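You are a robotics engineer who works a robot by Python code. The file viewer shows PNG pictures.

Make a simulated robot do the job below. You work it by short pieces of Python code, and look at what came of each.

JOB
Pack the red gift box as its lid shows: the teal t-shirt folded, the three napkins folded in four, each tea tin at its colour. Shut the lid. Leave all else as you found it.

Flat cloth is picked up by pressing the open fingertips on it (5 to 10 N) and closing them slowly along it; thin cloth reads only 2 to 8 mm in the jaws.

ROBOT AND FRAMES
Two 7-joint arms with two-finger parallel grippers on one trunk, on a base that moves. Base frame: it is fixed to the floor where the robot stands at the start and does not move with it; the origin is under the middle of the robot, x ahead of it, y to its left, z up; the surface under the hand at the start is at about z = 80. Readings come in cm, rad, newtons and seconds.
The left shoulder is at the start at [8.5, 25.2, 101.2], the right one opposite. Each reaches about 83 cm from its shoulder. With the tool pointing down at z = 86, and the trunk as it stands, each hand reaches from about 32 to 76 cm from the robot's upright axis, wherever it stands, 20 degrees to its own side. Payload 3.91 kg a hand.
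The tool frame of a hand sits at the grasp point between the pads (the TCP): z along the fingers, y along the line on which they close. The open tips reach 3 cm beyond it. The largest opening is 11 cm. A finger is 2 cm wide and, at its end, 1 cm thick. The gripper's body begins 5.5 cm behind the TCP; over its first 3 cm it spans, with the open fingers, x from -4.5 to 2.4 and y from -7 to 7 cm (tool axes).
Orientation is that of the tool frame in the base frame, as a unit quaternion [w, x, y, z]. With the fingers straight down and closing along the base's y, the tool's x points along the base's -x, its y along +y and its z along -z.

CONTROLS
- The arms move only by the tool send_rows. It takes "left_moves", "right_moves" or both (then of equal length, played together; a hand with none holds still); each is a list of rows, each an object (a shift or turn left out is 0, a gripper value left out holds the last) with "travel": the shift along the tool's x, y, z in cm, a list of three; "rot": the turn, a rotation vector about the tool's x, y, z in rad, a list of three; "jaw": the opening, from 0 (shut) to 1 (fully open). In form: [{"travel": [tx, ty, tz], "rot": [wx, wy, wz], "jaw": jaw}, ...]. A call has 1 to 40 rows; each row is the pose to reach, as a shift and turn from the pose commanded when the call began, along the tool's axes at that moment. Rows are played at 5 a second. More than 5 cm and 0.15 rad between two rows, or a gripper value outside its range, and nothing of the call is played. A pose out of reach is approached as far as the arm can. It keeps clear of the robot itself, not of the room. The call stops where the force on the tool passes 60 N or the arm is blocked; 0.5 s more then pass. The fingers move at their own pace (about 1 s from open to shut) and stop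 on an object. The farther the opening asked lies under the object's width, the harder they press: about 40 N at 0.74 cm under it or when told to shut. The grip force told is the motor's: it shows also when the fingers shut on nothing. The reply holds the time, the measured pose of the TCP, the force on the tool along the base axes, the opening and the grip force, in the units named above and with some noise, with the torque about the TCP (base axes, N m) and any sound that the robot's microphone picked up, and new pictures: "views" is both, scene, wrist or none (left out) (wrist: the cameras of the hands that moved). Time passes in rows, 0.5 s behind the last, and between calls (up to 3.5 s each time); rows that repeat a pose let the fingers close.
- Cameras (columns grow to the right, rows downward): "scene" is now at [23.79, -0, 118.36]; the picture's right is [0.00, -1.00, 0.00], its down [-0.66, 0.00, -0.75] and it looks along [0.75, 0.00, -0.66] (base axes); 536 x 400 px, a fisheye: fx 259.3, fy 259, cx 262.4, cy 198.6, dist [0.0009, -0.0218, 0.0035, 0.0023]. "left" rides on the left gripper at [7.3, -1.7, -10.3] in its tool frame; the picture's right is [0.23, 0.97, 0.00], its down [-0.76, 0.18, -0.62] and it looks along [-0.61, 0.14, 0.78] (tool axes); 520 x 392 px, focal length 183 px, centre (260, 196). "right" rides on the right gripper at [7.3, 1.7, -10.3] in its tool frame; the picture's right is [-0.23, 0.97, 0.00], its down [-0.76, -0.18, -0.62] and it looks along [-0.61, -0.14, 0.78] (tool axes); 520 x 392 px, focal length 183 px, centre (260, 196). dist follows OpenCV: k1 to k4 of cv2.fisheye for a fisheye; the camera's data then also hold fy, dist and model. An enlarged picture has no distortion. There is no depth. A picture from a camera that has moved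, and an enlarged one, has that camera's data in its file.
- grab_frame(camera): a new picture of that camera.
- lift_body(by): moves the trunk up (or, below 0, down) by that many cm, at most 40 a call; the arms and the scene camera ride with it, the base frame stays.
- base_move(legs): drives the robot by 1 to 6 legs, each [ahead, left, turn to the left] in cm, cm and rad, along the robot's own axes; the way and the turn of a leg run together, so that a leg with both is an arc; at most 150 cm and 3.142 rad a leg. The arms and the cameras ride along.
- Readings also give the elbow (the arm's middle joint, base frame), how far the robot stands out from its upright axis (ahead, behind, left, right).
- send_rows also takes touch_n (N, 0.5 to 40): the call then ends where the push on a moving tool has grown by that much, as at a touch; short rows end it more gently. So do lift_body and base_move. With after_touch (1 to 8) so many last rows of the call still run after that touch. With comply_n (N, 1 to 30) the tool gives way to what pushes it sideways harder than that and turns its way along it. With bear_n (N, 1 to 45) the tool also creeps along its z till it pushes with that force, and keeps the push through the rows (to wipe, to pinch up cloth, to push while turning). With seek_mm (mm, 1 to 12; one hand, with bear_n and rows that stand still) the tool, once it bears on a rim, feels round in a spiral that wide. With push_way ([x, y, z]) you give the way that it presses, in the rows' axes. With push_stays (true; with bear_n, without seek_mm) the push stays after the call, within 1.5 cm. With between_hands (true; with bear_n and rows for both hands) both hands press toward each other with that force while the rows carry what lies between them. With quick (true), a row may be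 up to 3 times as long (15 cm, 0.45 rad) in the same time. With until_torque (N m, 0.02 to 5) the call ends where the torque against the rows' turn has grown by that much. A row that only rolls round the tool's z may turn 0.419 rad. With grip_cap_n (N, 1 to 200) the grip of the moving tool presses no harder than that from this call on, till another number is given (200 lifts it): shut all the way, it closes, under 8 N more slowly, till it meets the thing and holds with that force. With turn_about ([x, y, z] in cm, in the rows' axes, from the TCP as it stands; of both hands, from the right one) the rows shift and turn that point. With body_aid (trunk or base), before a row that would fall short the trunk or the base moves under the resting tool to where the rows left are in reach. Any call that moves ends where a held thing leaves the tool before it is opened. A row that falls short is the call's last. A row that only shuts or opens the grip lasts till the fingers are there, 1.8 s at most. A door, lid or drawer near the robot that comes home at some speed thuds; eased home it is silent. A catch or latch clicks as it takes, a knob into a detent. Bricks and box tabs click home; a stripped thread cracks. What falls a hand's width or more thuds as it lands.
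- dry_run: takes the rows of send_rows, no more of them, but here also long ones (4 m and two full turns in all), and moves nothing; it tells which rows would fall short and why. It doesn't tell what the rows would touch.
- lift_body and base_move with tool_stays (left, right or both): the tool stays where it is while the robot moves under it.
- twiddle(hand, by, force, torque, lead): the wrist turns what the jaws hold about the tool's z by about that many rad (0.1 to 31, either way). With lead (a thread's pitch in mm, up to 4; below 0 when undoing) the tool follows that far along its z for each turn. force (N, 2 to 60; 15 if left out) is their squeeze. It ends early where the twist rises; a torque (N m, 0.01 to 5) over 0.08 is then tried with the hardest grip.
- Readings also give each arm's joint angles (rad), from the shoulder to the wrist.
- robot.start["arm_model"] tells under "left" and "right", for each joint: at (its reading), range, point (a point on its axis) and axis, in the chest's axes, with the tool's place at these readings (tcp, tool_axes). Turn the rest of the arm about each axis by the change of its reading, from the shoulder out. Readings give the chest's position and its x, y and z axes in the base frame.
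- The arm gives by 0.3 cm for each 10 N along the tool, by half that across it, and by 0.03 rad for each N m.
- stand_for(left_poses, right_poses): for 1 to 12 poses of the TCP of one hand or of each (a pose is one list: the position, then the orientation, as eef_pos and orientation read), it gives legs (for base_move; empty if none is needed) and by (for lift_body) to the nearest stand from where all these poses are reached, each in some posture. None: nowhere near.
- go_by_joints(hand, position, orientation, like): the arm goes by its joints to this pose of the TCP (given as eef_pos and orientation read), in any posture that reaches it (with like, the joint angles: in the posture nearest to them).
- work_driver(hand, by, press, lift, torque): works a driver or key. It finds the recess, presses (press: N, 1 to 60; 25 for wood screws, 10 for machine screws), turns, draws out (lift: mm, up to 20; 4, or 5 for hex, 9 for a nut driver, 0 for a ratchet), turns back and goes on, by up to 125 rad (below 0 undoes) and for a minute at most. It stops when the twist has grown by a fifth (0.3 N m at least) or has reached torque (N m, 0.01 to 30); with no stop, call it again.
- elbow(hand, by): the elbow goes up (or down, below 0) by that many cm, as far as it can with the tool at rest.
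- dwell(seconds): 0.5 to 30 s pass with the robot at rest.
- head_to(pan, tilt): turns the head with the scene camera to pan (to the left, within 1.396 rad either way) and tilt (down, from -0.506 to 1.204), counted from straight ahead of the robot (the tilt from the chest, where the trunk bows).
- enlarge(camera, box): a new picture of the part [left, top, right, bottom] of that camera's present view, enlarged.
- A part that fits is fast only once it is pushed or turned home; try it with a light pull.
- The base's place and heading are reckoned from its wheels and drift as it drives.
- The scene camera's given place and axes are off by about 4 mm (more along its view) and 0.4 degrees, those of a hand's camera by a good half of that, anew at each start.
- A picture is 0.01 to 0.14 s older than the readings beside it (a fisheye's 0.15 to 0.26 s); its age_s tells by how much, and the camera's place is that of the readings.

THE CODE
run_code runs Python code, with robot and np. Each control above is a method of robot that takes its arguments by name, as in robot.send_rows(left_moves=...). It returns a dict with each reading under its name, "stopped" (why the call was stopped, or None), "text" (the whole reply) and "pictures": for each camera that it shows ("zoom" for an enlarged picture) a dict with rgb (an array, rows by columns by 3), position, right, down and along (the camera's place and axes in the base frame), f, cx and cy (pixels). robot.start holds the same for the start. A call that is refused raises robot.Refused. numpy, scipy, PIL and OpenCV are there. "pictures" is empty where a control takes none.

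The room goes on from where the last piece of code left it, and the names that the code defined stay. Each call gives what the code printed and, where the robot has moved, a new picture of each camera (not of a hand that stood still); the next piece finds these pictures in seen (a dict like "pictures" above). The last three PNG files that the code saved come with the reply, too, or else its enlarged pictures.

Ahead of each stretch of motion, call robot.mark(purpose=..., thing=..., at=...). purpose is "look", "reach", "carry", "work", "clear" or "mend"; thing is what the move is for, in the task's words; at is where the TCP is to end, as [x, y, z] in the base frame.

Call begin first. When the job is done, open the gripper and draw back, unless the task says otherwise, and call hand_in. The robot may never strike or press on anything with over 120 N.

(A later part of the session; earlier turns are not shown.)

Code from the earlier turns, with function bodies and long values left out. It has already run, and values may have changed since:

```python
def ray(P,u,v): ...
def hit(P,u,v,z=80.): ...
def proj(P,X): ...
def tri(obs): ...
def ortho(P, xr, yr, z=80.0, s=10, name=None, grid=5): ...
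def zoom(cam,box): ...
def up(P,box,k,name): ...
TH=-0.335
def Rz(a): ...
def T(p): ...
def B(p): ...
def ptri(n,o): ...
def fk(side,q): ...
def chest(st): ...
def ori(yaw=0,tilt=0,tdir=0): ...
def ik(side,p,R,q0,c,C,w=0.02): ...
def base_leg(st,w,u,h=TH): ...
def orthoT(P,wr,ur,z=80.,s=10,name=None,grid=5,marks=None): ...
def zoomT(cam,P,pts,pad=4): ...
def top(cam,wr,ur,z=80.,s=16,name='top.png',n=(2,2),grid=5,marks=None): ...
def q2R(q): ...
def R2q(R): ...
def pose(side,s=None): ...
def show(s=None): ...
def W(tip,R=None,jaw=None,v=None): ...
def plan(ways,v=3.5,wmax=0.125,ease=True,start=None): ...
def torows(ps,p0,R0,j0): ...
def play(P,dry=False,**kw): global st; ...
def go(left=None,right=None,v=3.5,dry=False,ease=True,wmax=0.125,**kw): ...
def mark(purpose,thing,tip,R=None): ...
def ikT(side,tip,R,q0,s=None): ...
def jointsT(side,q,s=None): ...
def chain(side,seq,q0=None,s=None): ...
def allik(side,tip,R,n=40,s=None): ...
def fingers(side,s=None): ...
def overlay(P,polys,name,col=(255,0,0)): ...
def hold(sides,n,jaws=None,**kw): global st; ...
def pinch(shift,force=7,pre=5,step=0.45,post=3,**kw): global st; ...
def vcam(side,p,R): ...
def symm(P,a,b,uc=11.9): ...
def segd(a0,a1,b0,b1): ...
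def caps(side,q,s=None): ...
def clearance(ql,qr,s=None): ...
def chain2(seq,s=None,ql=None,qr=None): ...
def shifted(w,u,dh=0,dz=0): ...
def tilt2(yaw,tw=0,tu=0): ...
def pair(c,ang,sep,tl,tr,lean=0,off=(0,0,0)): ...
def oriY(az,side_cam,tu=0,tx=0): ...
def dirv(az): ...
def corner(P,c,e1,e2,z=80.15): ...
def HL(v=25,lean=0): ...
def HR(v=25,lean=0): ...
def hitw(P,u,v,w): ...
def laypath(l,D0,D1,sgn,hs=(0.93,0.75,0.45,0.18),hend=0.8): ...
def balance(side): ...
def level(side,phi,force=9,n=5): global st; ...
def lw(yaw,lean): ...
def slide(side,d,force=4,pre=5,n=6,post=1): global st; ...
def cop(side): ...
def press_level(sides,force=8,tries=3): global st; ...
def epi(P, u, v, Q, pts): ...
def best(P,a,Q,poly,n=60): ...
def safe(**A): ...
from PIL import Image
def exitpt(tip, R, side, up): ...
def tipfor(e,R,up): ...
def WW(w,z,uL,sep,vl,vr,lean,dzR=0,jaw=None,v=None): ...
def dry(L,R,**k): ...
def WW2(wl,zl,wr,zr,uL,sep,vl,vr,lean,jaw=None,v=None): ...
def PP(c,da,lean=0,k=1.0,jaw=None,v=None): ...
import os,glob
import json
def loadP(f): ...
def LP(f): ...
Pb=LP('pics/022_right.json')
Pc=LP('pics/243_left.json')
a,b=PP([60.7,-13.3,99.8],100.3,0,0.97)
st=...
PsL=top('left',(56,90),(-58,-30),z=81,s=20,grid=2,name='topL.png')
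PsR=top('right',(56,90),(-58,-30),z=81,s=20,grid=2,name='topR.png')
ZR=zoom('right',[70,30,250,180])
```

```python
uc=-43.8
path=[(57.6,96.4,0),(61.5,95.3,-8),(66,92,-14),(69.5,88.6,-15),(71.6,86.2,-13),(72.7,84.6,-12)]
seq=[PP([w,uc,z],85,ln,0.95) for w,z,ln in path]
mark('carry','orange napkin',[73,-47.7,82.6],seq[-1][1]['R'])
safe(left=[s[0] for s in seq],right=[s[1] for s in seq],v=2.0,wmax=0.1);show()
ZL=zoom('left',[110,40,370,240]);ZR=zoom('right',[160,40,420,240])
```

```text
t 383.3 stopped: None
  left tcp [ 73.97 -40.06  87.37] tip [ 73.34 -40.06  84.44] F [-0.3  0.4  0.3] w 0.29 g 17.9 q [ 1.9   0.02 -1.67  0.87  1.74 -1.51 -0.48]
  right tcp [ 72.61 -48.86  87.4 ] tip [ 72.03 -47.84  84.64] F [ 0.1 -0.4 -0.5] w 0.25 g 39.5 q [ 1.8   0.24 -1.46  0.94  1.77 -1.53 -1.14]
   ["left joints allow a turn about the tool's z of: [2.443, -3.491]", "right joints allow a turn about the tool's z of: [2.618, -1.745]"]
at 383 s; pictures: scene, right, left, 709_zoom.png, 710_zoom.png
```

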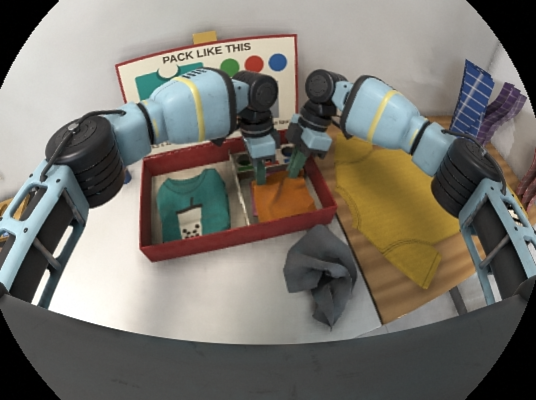

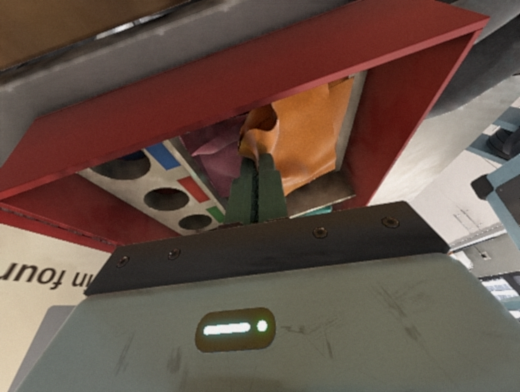

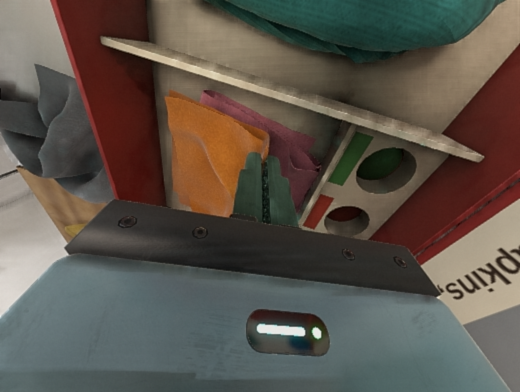

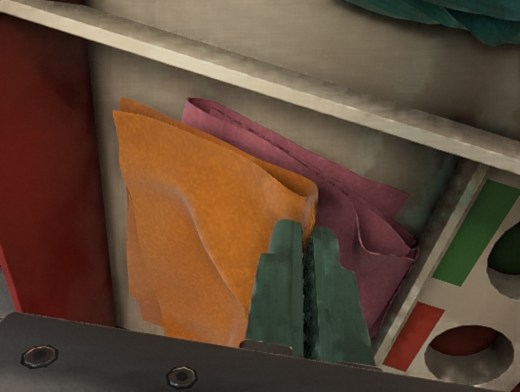

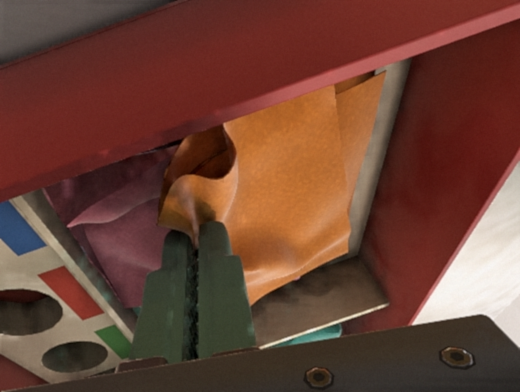

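```python
seq=[PP([73.7,uc,83.1],85,-12,0.95),PP([74.1,uc,82.4],85,-12,0.95,v=0.6)]
safe(left=[s[0] for s in seq],right=[s[1] for s in seq],v=1.0,touch_n=4);show()
seq=[PP([74.1,uc,82.45],85,-12,0.95,jaw=0.9,v=0.02),PP([74.1,uc,82.55],85,-12,0.95,jaw=1.8,v=0.05),PP([74.9,uc,83.5],85,-10,0.95,jaw=1.8,v=0.7),PP([76,uc,84.8],85,-6,0.95,jaw=1.8,v=0.9),PP([74.5,uc,90],85,0,1.1,jaw=1.8)]
mark('clear','orange napkin',seq[-1][1]['tip'],seq[-1][1]['R'])
safe(left=[s[0] for s in seq],right=[s[1] for s in seq],v=2.0);show()
ZL=zoom('left',[110,40,370,240]);ZR=zoom('right',[160,40,420,240])
Ps=top('scene',(58,84),(-58,-32),z=81.5,s=24,grid=2)
```

```text
t 385.0 stopped: None
  left tcp [ 75.29 -39.93  85.29] tip [ 74.66 -39.92  82.36] F [-0.   0.7  0.3] w 0.29 g 18.4 q [ 1.87 -0.02 -1.68  0.74  1.72 -1.5  -0.56]
  right tcp [ 74.07 -48.78  85.29] tip [ 73.49 -47.76  82.53] F [ 0.  -0.6 -0.3] w 0.25 g 40.3 q [ 1.78  0.16 -1.46  0.77  1.75 -1.52 -1.23]
   ["left joints allow a turn about the tool's z of: [2.443, -3.491]", "right joints allow a turn about the tool's z of: [2.443, -1.745]"]
t 388.5 stopped: None
  left tcp [ 75.21 -39.27  92.95] tip [ 75.24 -39.26  89.95] F [0.3 0.6 0.3] w 1.84 g 0.0 q [ 2.04  0.12 -1.71  1.13  1.64 -1.45 -0.29]
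  right tcp [ 73.79 -49.28  92.9 ] tip [ 73.79 -48.26  90.08] F [ 0.4 -0.4 -0.8] w 1.84 g 0.0 q [ 1.87  0.36 -1.43  1.17  1.71 -1.42 -1.06]
   ["left joints allow a turn about the tool's z of: [2.618, -3.316]", "right joints allow a turn about the tool's z of: [4.014, -1.92]"]
at 388 s; pictures: scene, right, left, top.png
```

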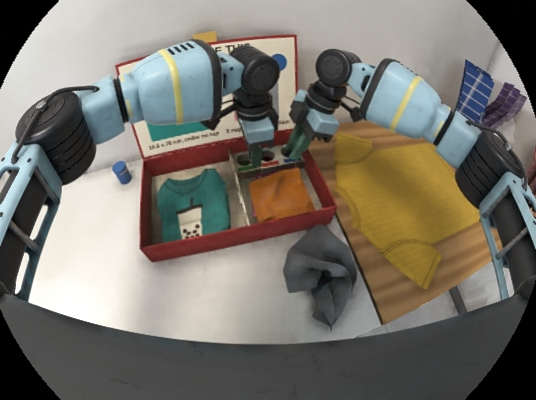

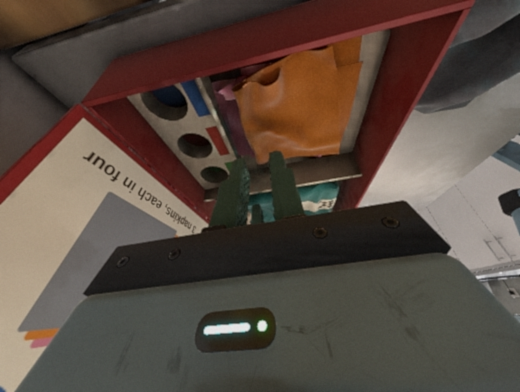

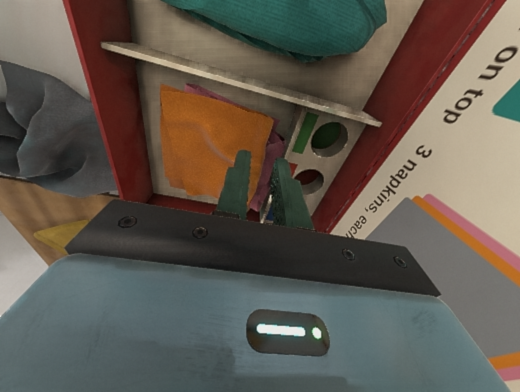

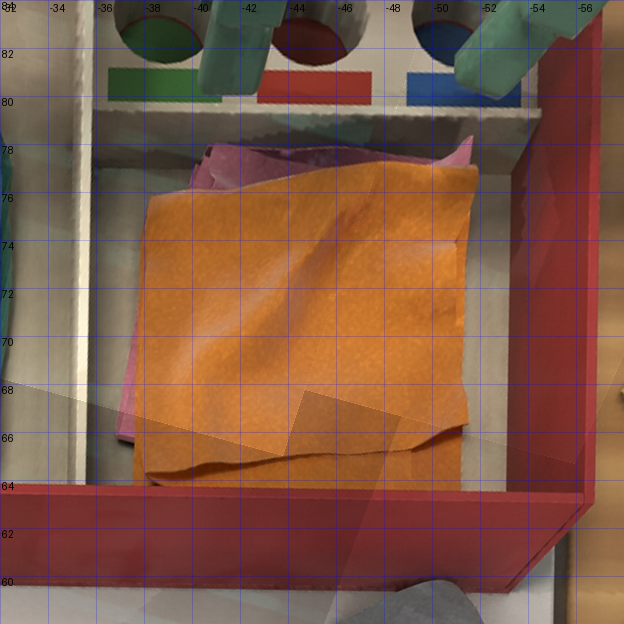

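```python
ZR=zoom('right',[210,25,380,165]);ZL=zoom('left',[145,70,305,210])
Image.fromarray(np.hstack([np.array(Image.fromarray(Z_['rgb']).resize((560,470))) for Z_ in (ZR,ZL)])).save('two.png')
Ps=top('scene',(35,62),(-58,-34),z=80.5,s=32,grid=2)
ZG=zoom('scene',[268,220,378,330]);Image.fromarray(ZG['rgb']).resize((900,900)).save('z.png')
```

```text
at 388 s; pictures: two.png, top.png, z.png
```

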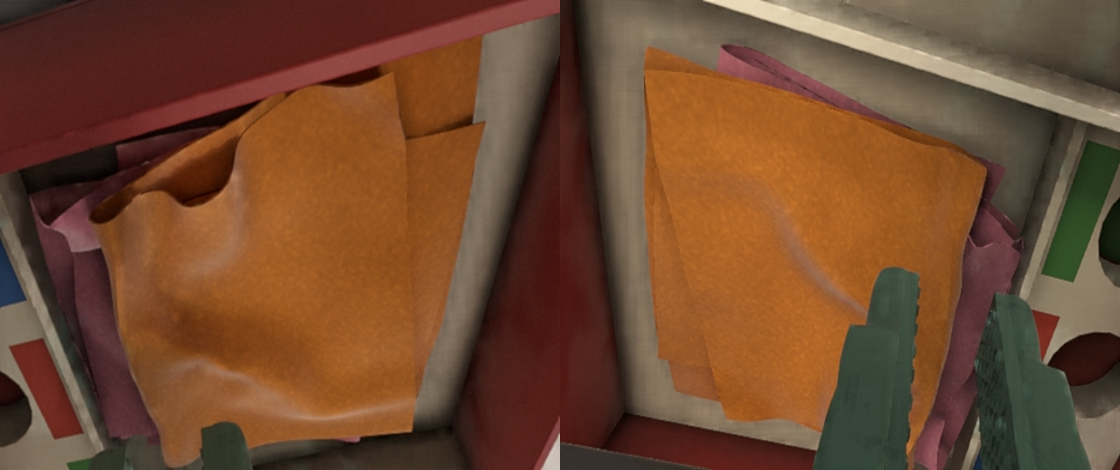

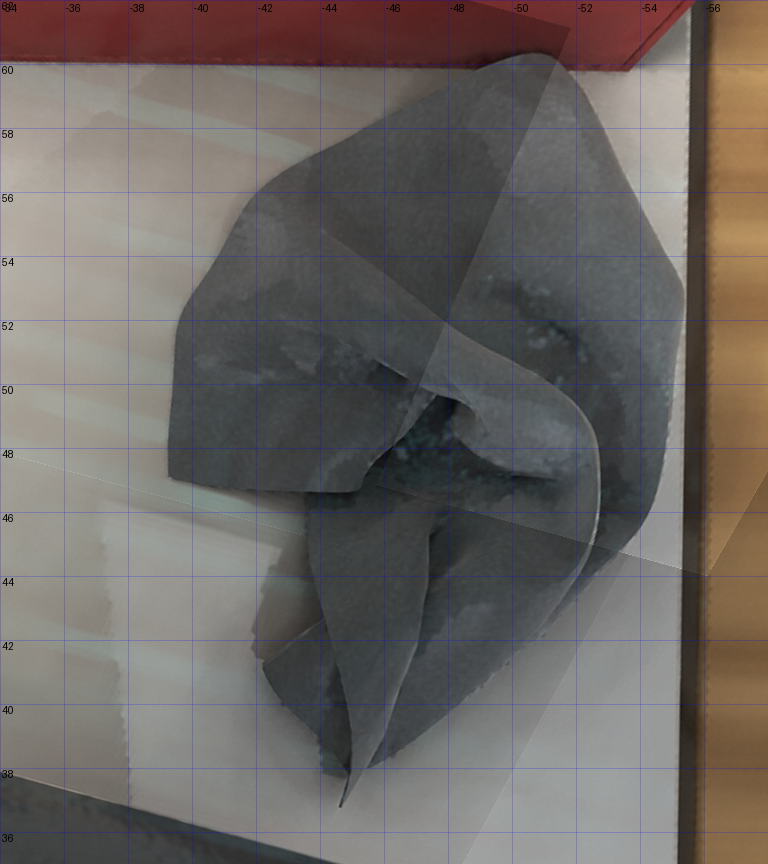

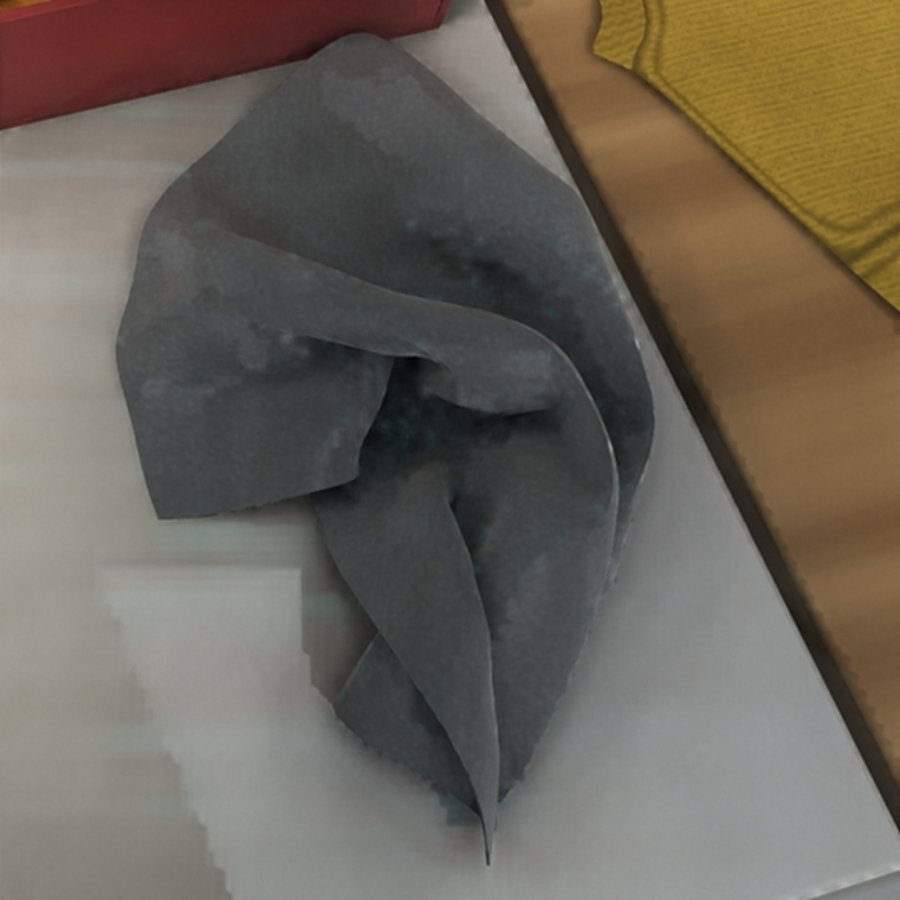

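```python
def big(Z,name,k=2,gain=2.0):
    a=np.clip(Z['rgb'].astype(float)*gain,0,255).astype(np.uint8);Image.fromarray(a).resize((a.shape[1]*k,a.shape[0]*k),Image.BICUBIC).save(name)
ZG1=zoom('scene',[296,255,351,310]);big(ZG1,'a.png')
ZG2=zoom('scene',[300,280,355,335]);big(ZG2,'b.png')
ZGL=zoom('left',[0,55,135,205]);big(ZGL,'c.png',gain=1.8)
```

```text
at 388 s; pictures: a.png, b.png, c.png
```

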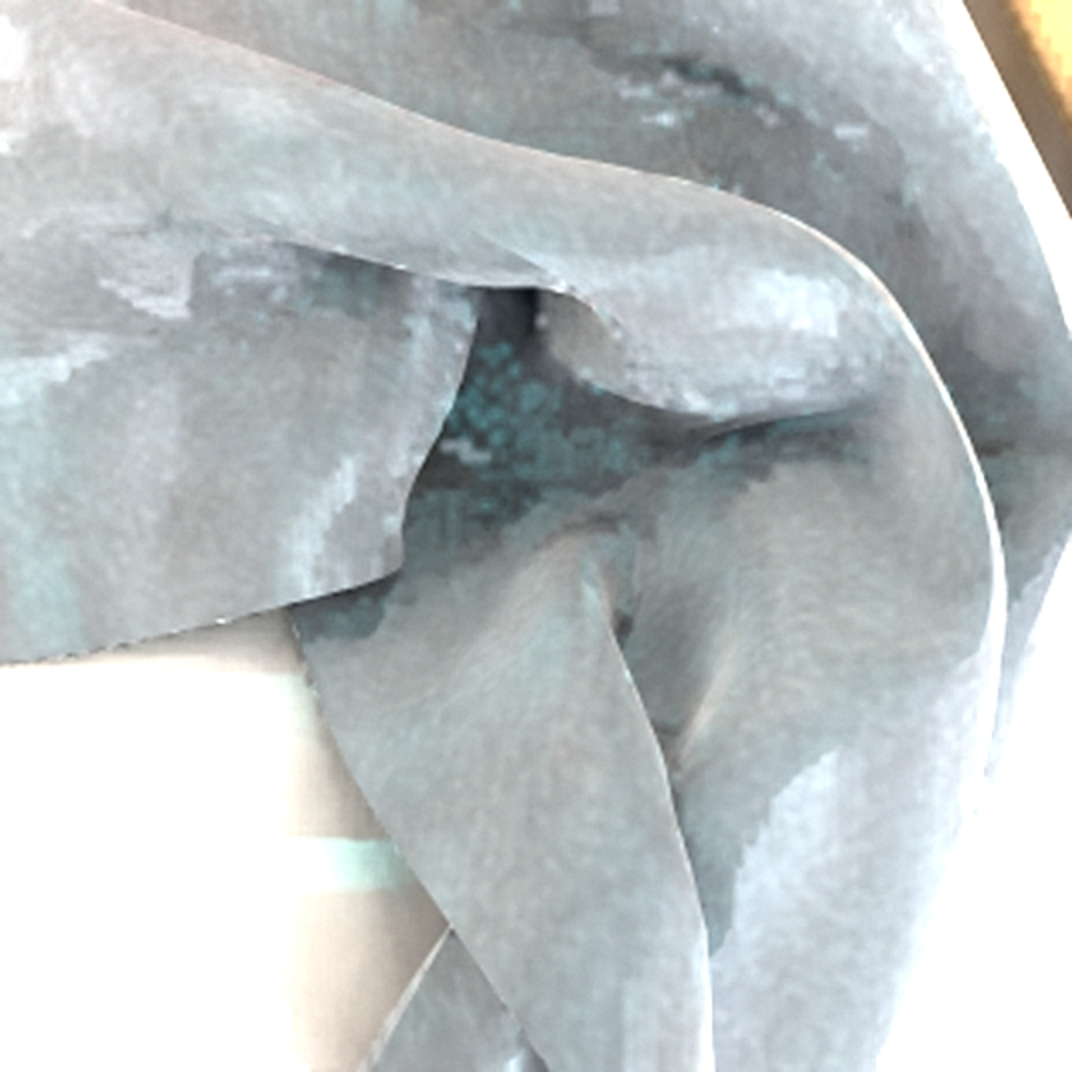

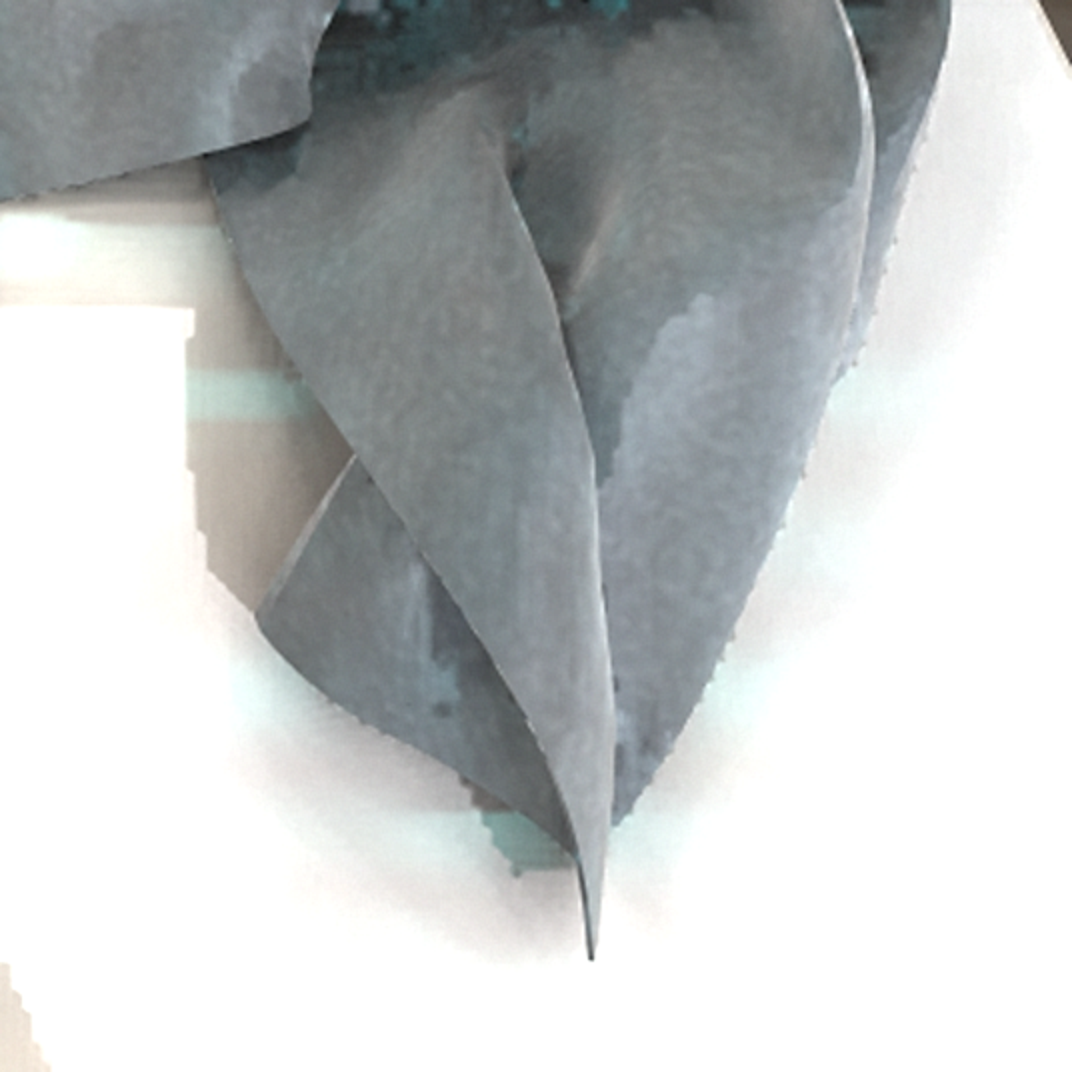

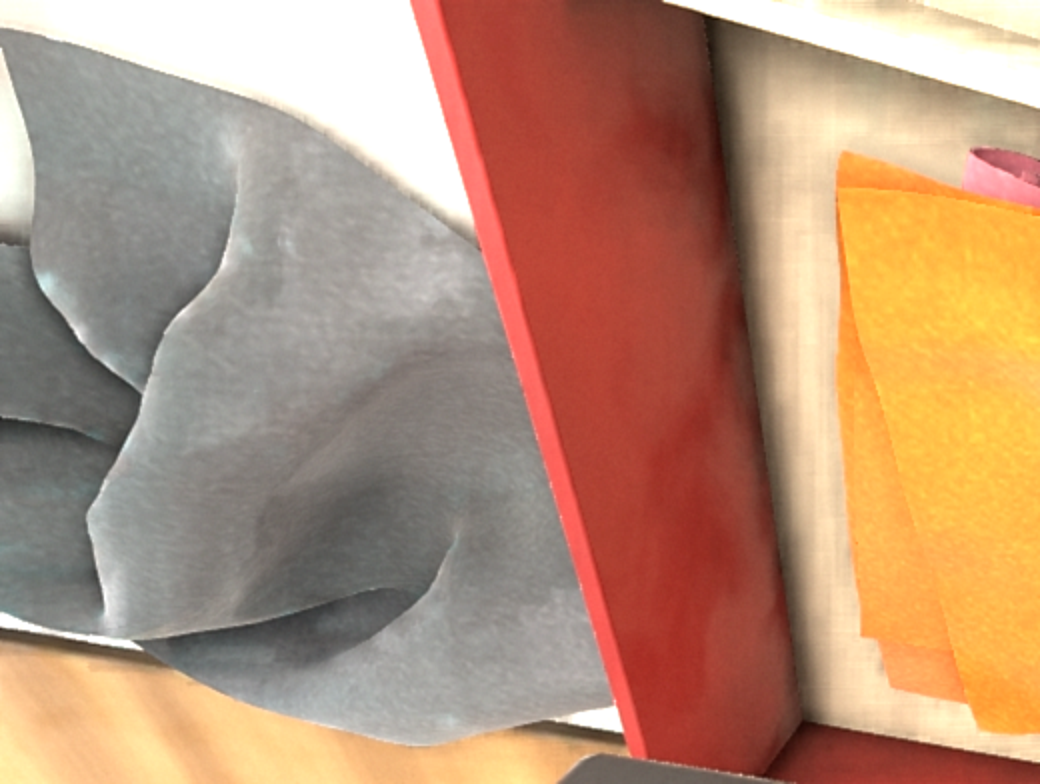

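```python
fl=sorted(glob.glob('pics/*_left.json'));fr=sorted(glob.glob('pics/*_right.json'))
for f in fl[-8:]+fr[-8:]: print(f,T(np.array(json.load(open(f))['position'])).round(1))
```

```text
pics/678_left.json [ 63.7  10.7 110.4]
pics/681_left.json [ 63.7  10.7 110.4]
pics/684_left.json [ 63.7  10.8 110.4]
pics/686_left.json [ 63.7  10.8 110.4]
pics/695_left.json [ 55.2 -33.1 113.1]
pics/696_left.json [ 55.2 -33.  113.1]
pics/711_left.json [ 74.4 -32.7  97.8]
pics/723_left.json [ 73.3 -32.  103.2]
pics/673_right.json [49.7 10.4 90.1]
pics/678_right.json [ 63.4 -15.9 107.3]
pics/684_right.json [ 63.4 -15.9 107.3]
pics/686_right.json [ 63.4 -15.9 107.3]
pics/695_right.json [ 53.9 -59.4 109.9]
pics/701_right.json [ 53.9 -59.3 109.9]
pics/711_right.json [ 72.5 -59.2  94.8]
pics/723_right.json [ 72.2 -59.6 100.1]
at 388 s; pictures: none, as the robot has not moved
```

```python
A1=LP('pics/696_left.json');A2=LP('pics/701_right.json')
def crop(P,box,name,k=7,gain=1.8):
    a=P['rgb'][box[1]:box[3],box[0]:box[2]];a=np.clip(a.astype(float)*gain,0,255).astype(np.uint8)
    Image.fromarray(a).resize((a.shape[1]*k,a.shape[0]*k),Image.BICUBIC).save(name)
crop(A1,(130,70,260,190),'a.png');crop(A2,(250,0,400,110),'b.png')
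crop(robot.start['pictures']['right'],(40,55,160,190),'c.png',gain=1.4)
```

```text
at 388 s; pictures: a.png, b.png, c.png
```

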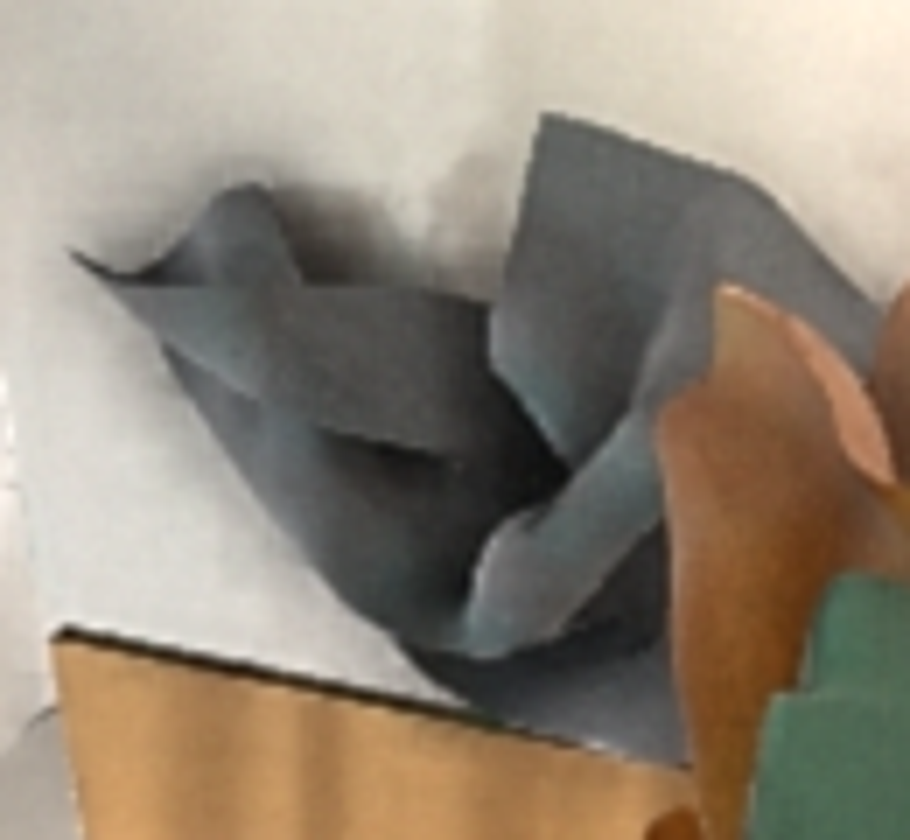

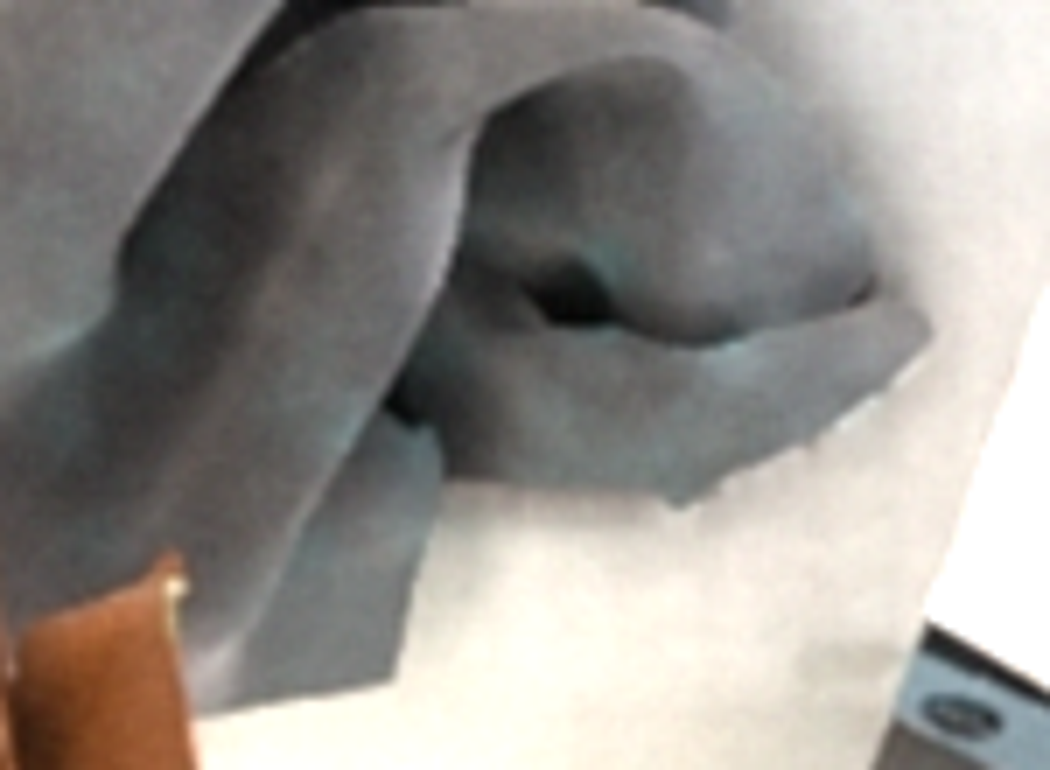

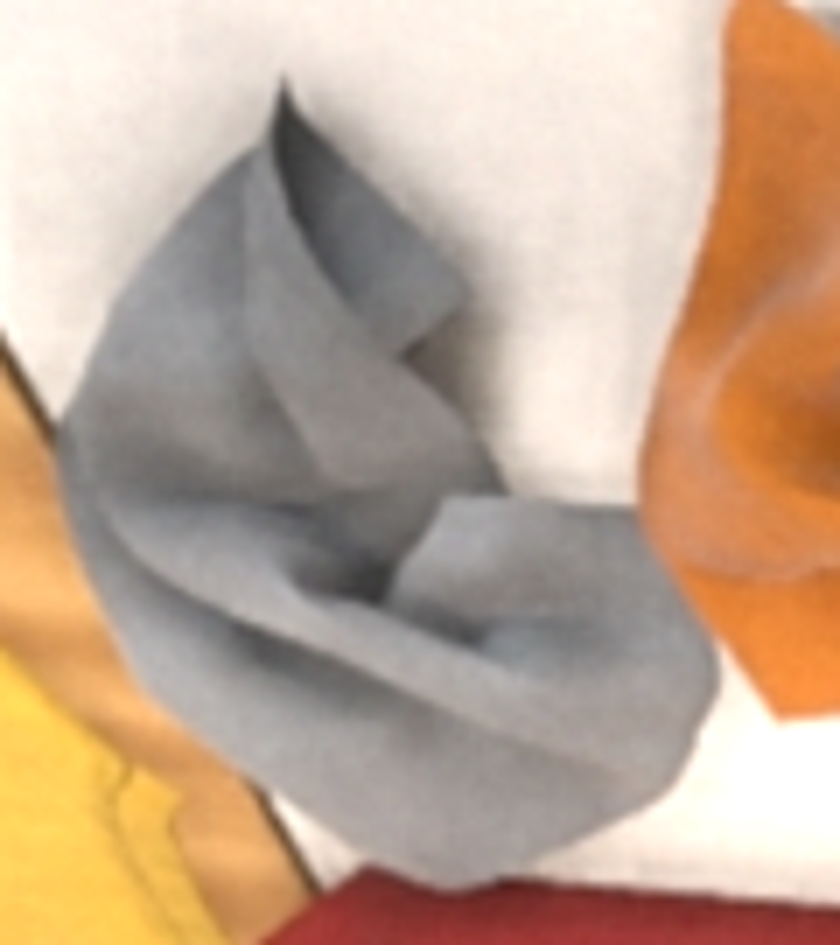

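```python
PS=robot.grab_frame(camera='scene')['pictures']['scene']
g1=ptri('G1',[(ZG,159*536/900,518*536/900),(A2,250+393/7,682/7)])
g1l=ptri('G1l',[(ZG,159*536/900,518*536/900),(A1,130+545/7,70+114/7)])
g2=ptri('G2',[(ZG,489*536/900,865*536/900),(A2,250+930/7,330/7)])
print(T(hit(A2,250+393/7,682/7,80.2)),T(hit(A1,130+545/7,70+114/7,80.2)))
Rg=ori(-45)
Rr=[W([68,-47,94],ori(70,10,60),2.5),W([58,-44,93],ori(20),3),W([51,-42.5,88],ori(-30),3),W([49,-41.5,85],Rg,3)]
L=[W([72,-35,95],HL(0),1.8),W([68,-24,98],HL(12),2),W([65,-14,99],HL(25),2.5),W([63,-9,99],HL(30),3)]
print(dry(L,Rr))
```

```text
G1 [ 47.4 -39.6  79. ] [[0.5, 0.4], [-0.1, 0.2]]
G1l [ 47.8 -39.7  77.5] [[-1.3, 0.6], [0.0, 0.5]]
G2 [ 36.8 -44.8  79.8] [[-1.1, -0.8], [0.4, -0.3]]
[ 47.65 -40.36  80.2 ] [ 48.34 -39.15  80.2 ]
(22, ['every row is in reach'])
at 388 s; pictures: scene
```

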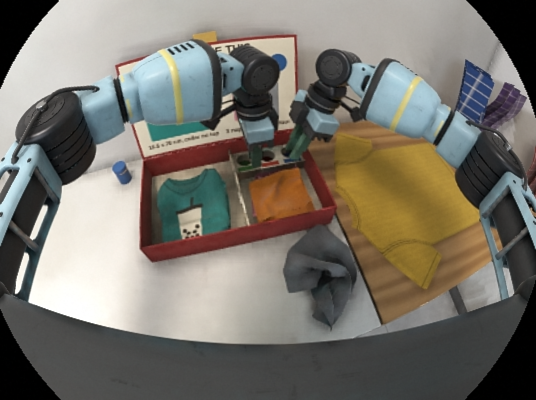

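```python
mark('reach','grey napkin',Rr[-1]['tip'],Rg)
safe(left=L,right=Rr,v=3.2);show()
ZR=zoom('right',[140,40,400,235]);big(ZR,'a.png',gain=1.5)
PsR=top('right',(35,62),(-58,-34),z=80.3,s=30,grid=2)
```

```text
t 393.4 stopped: None
  left tcp [ 62.99  -7.61 101.7 ] tip [62.99 -9.1  99.09] F [-0.   0.4  0. ] w 3.02 g 0.1 q [ 2.05  1.48 -1.48  2.26  1.92 -1.21 -0.56]
  right tcp [ 49.03 -41.41  88.  ] tip [ 49.05 -41.4   85.  ] F [ 0.4 -0.7 -0.7] w 3.02 g 0.1 q [ 1.86  0.47 -1.69  2.21  1.34 -1.5   2.28]
   ["left joints allow a turn about the tool's z of: [2.443, -3.491]", "right joints allow a turn about the tool's z of: [0.698, -5.236]"]
at 393 s; pictures: scene, right, left, a.png, top.png
```

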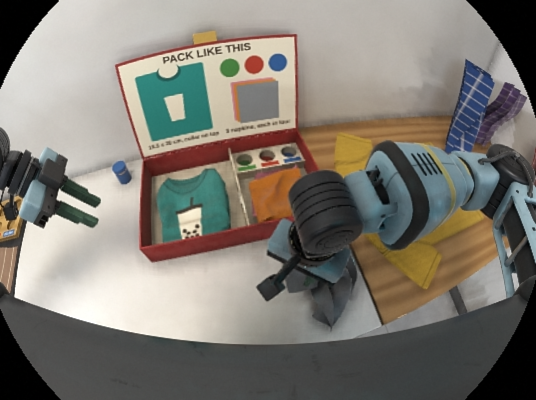

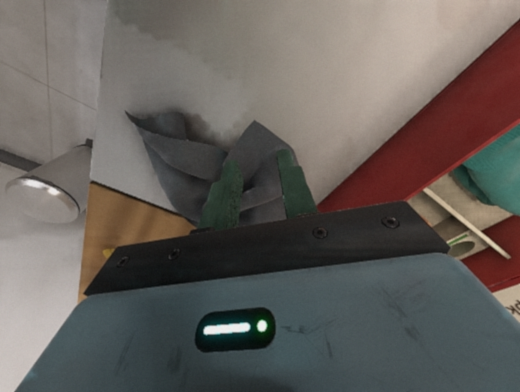

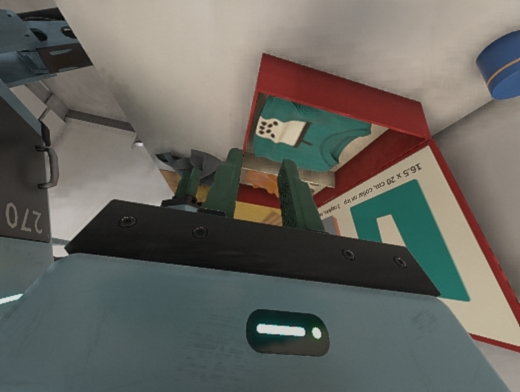

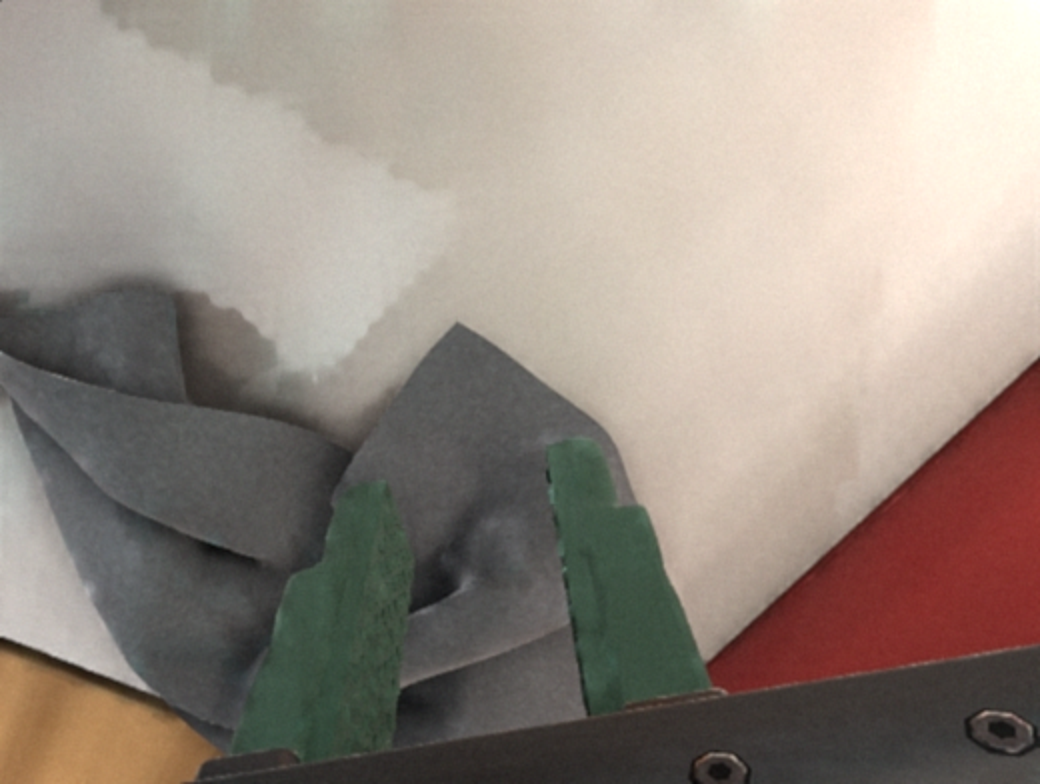

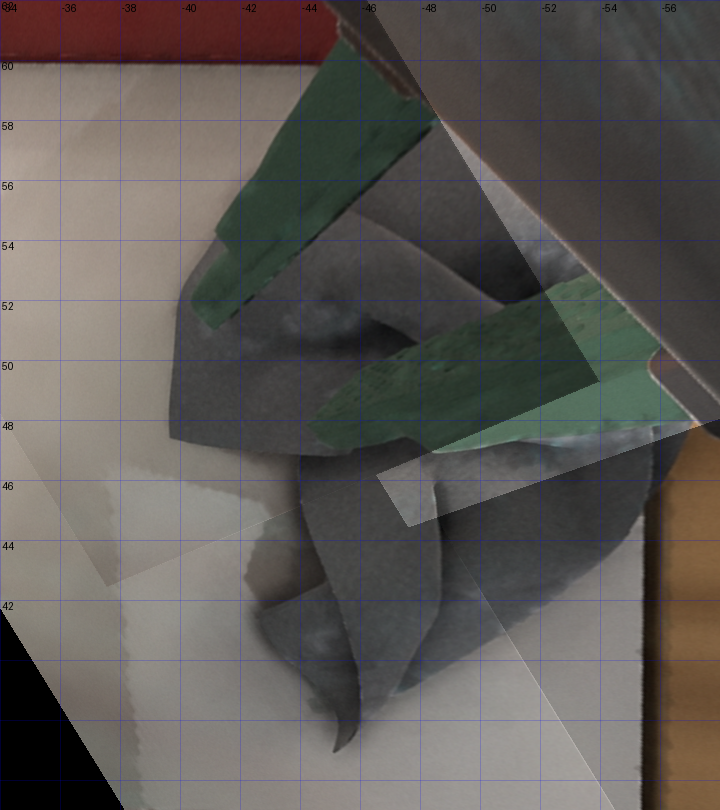

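```python
ZR=zoom('right',[215,105,305,173]);big(ZR,'a.png',gain=1.8)
p_,az=corner(ZR,*[tuple(proj(ZR,B(np.array([X])))[0]) for X in ([47.45,-39.65,80.3],[51,-39.9,80.3],[47.0,-43,80.3])]) if False else (None,None)
ZR2=zoom('right',[115,95,235,185]);big(ZR2,'b.png',gain=1.8)
```

```text
at 393 s; pictures: a.png, b.png
```

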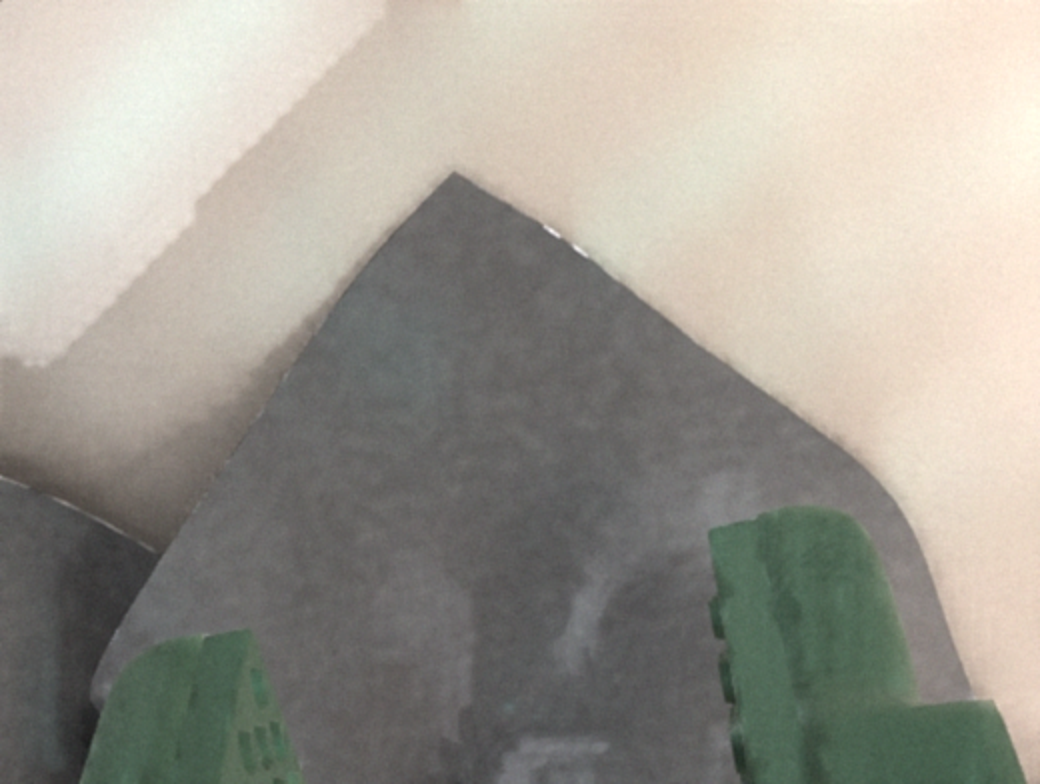

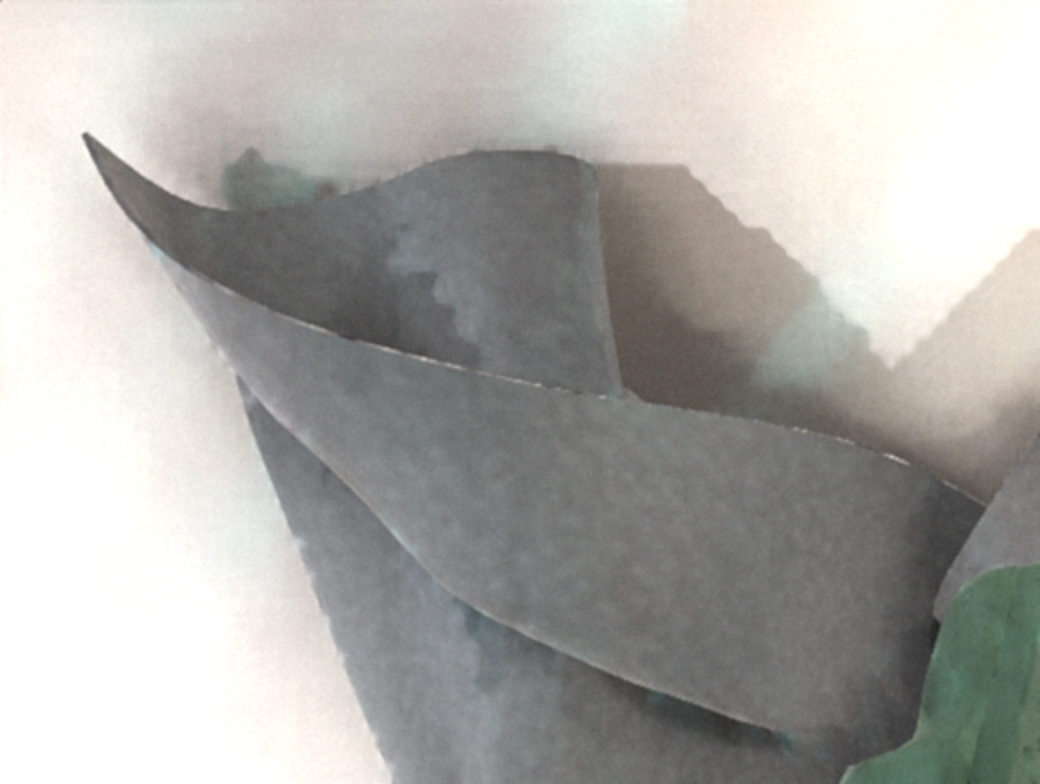

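```python
p_,az=corner(ZR,(227.5,86),(400,208),(130,210),z=80.15)
Rg=ori(az,25,az);tip=p_+3.0*dirv(az);tip[2]=81.0
print(tip)
mark('reach','grey napkin',[tip[0],tip[1],80.3],Rg)
if safe(right=[W(tip+[-0.4,0.4,1.5],Rg,2.8),W(tip,Rg,2.8,v=0.8)],v=1.5):
    press_level(['right'],force=8);show()
ZR=zoom('right',[195,105,325,203]);big(ZR,'a.png',gain=1.6)
```

```text
corner [ 47.47 -39.68  80.15] bisector az -51 angle 95
[ 49.37 -42.    81.  ]
  right load 7.9 N at y -0.33 of 1.9 z [ 0.27 -0.32 -0.91]
t 396.7 stopped: None
  left tcp [ 62.99  -7.59 101.67] tip [62.98 -9.08 99.06] F [-0.   0.6 -0.1] w 3.02 g 0.1 q [ 2.04  1.48 -1.48  2.26  1.91 -1.21 -0.56]
  right tcp [ 48.81 -41.3   83.05] tip [ 49.62 -42.26  80.33] F [-0.3  0.4  8.5] w 2.74 g 0.1 q [ 1.84  0.23 -1.94  2.2   0.98 -1.74  2.67]
   ["right joints allow a turn about the tool's z of: [0.524, -4.363]"]
at 397 s; pictures: scene, right, a.png
```

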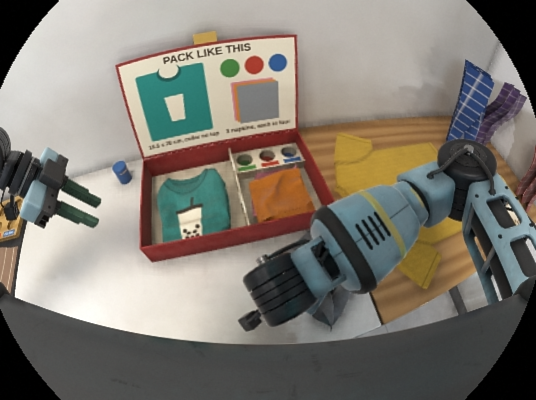

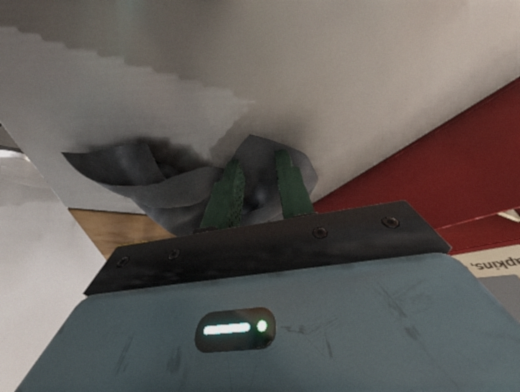

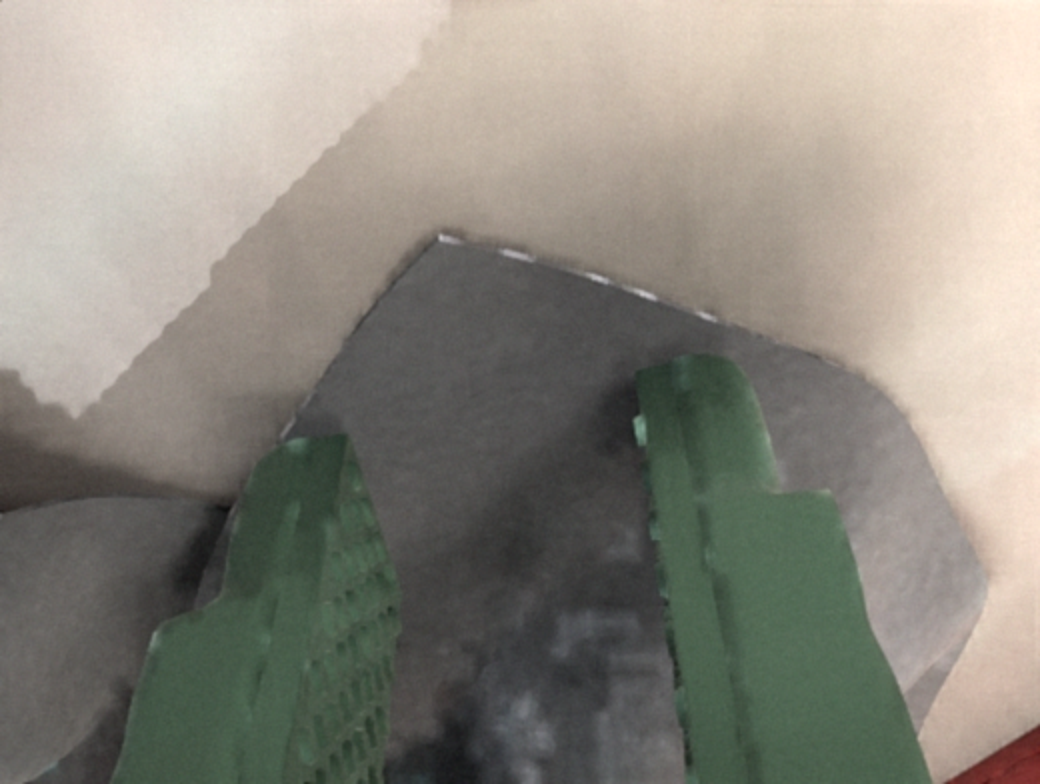

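```python
mark('work','grey napkin',[49.6,-42.3,80.3],Rg)
pinch({'right':[0,0,0]},force=8,pre=1,step=0.4,post=3);show()
ZR=zoom('right',[195,105,325,203]);big(ZR,'a.png',gain=1.6)
```

```text
t 400.3 stopped: None
  left tcp [ 62.96  -7.61 101.7 ] tip [62.95 -9.1  99.09] F [-0.   0.6 -0.2] w 3.02 g 0.0 q [ 2.05  1.48 -1.48  2.26  1.91 -1.21 -0.56]
  right tcp [ 48.88 -41.33  83.05] tip [ 49.7  -42.29  80.33] F [-0.1 -1.9  7.4] w 0.0 g 31.1 q [ 1.83  0.23 -1.94  2.2   0.98 -1.74  2.66]
   ["right joints allow a turn about the tool's z of: [0.524, -4.363]"]
at 400 s; pictures: scene, right, a.png
```

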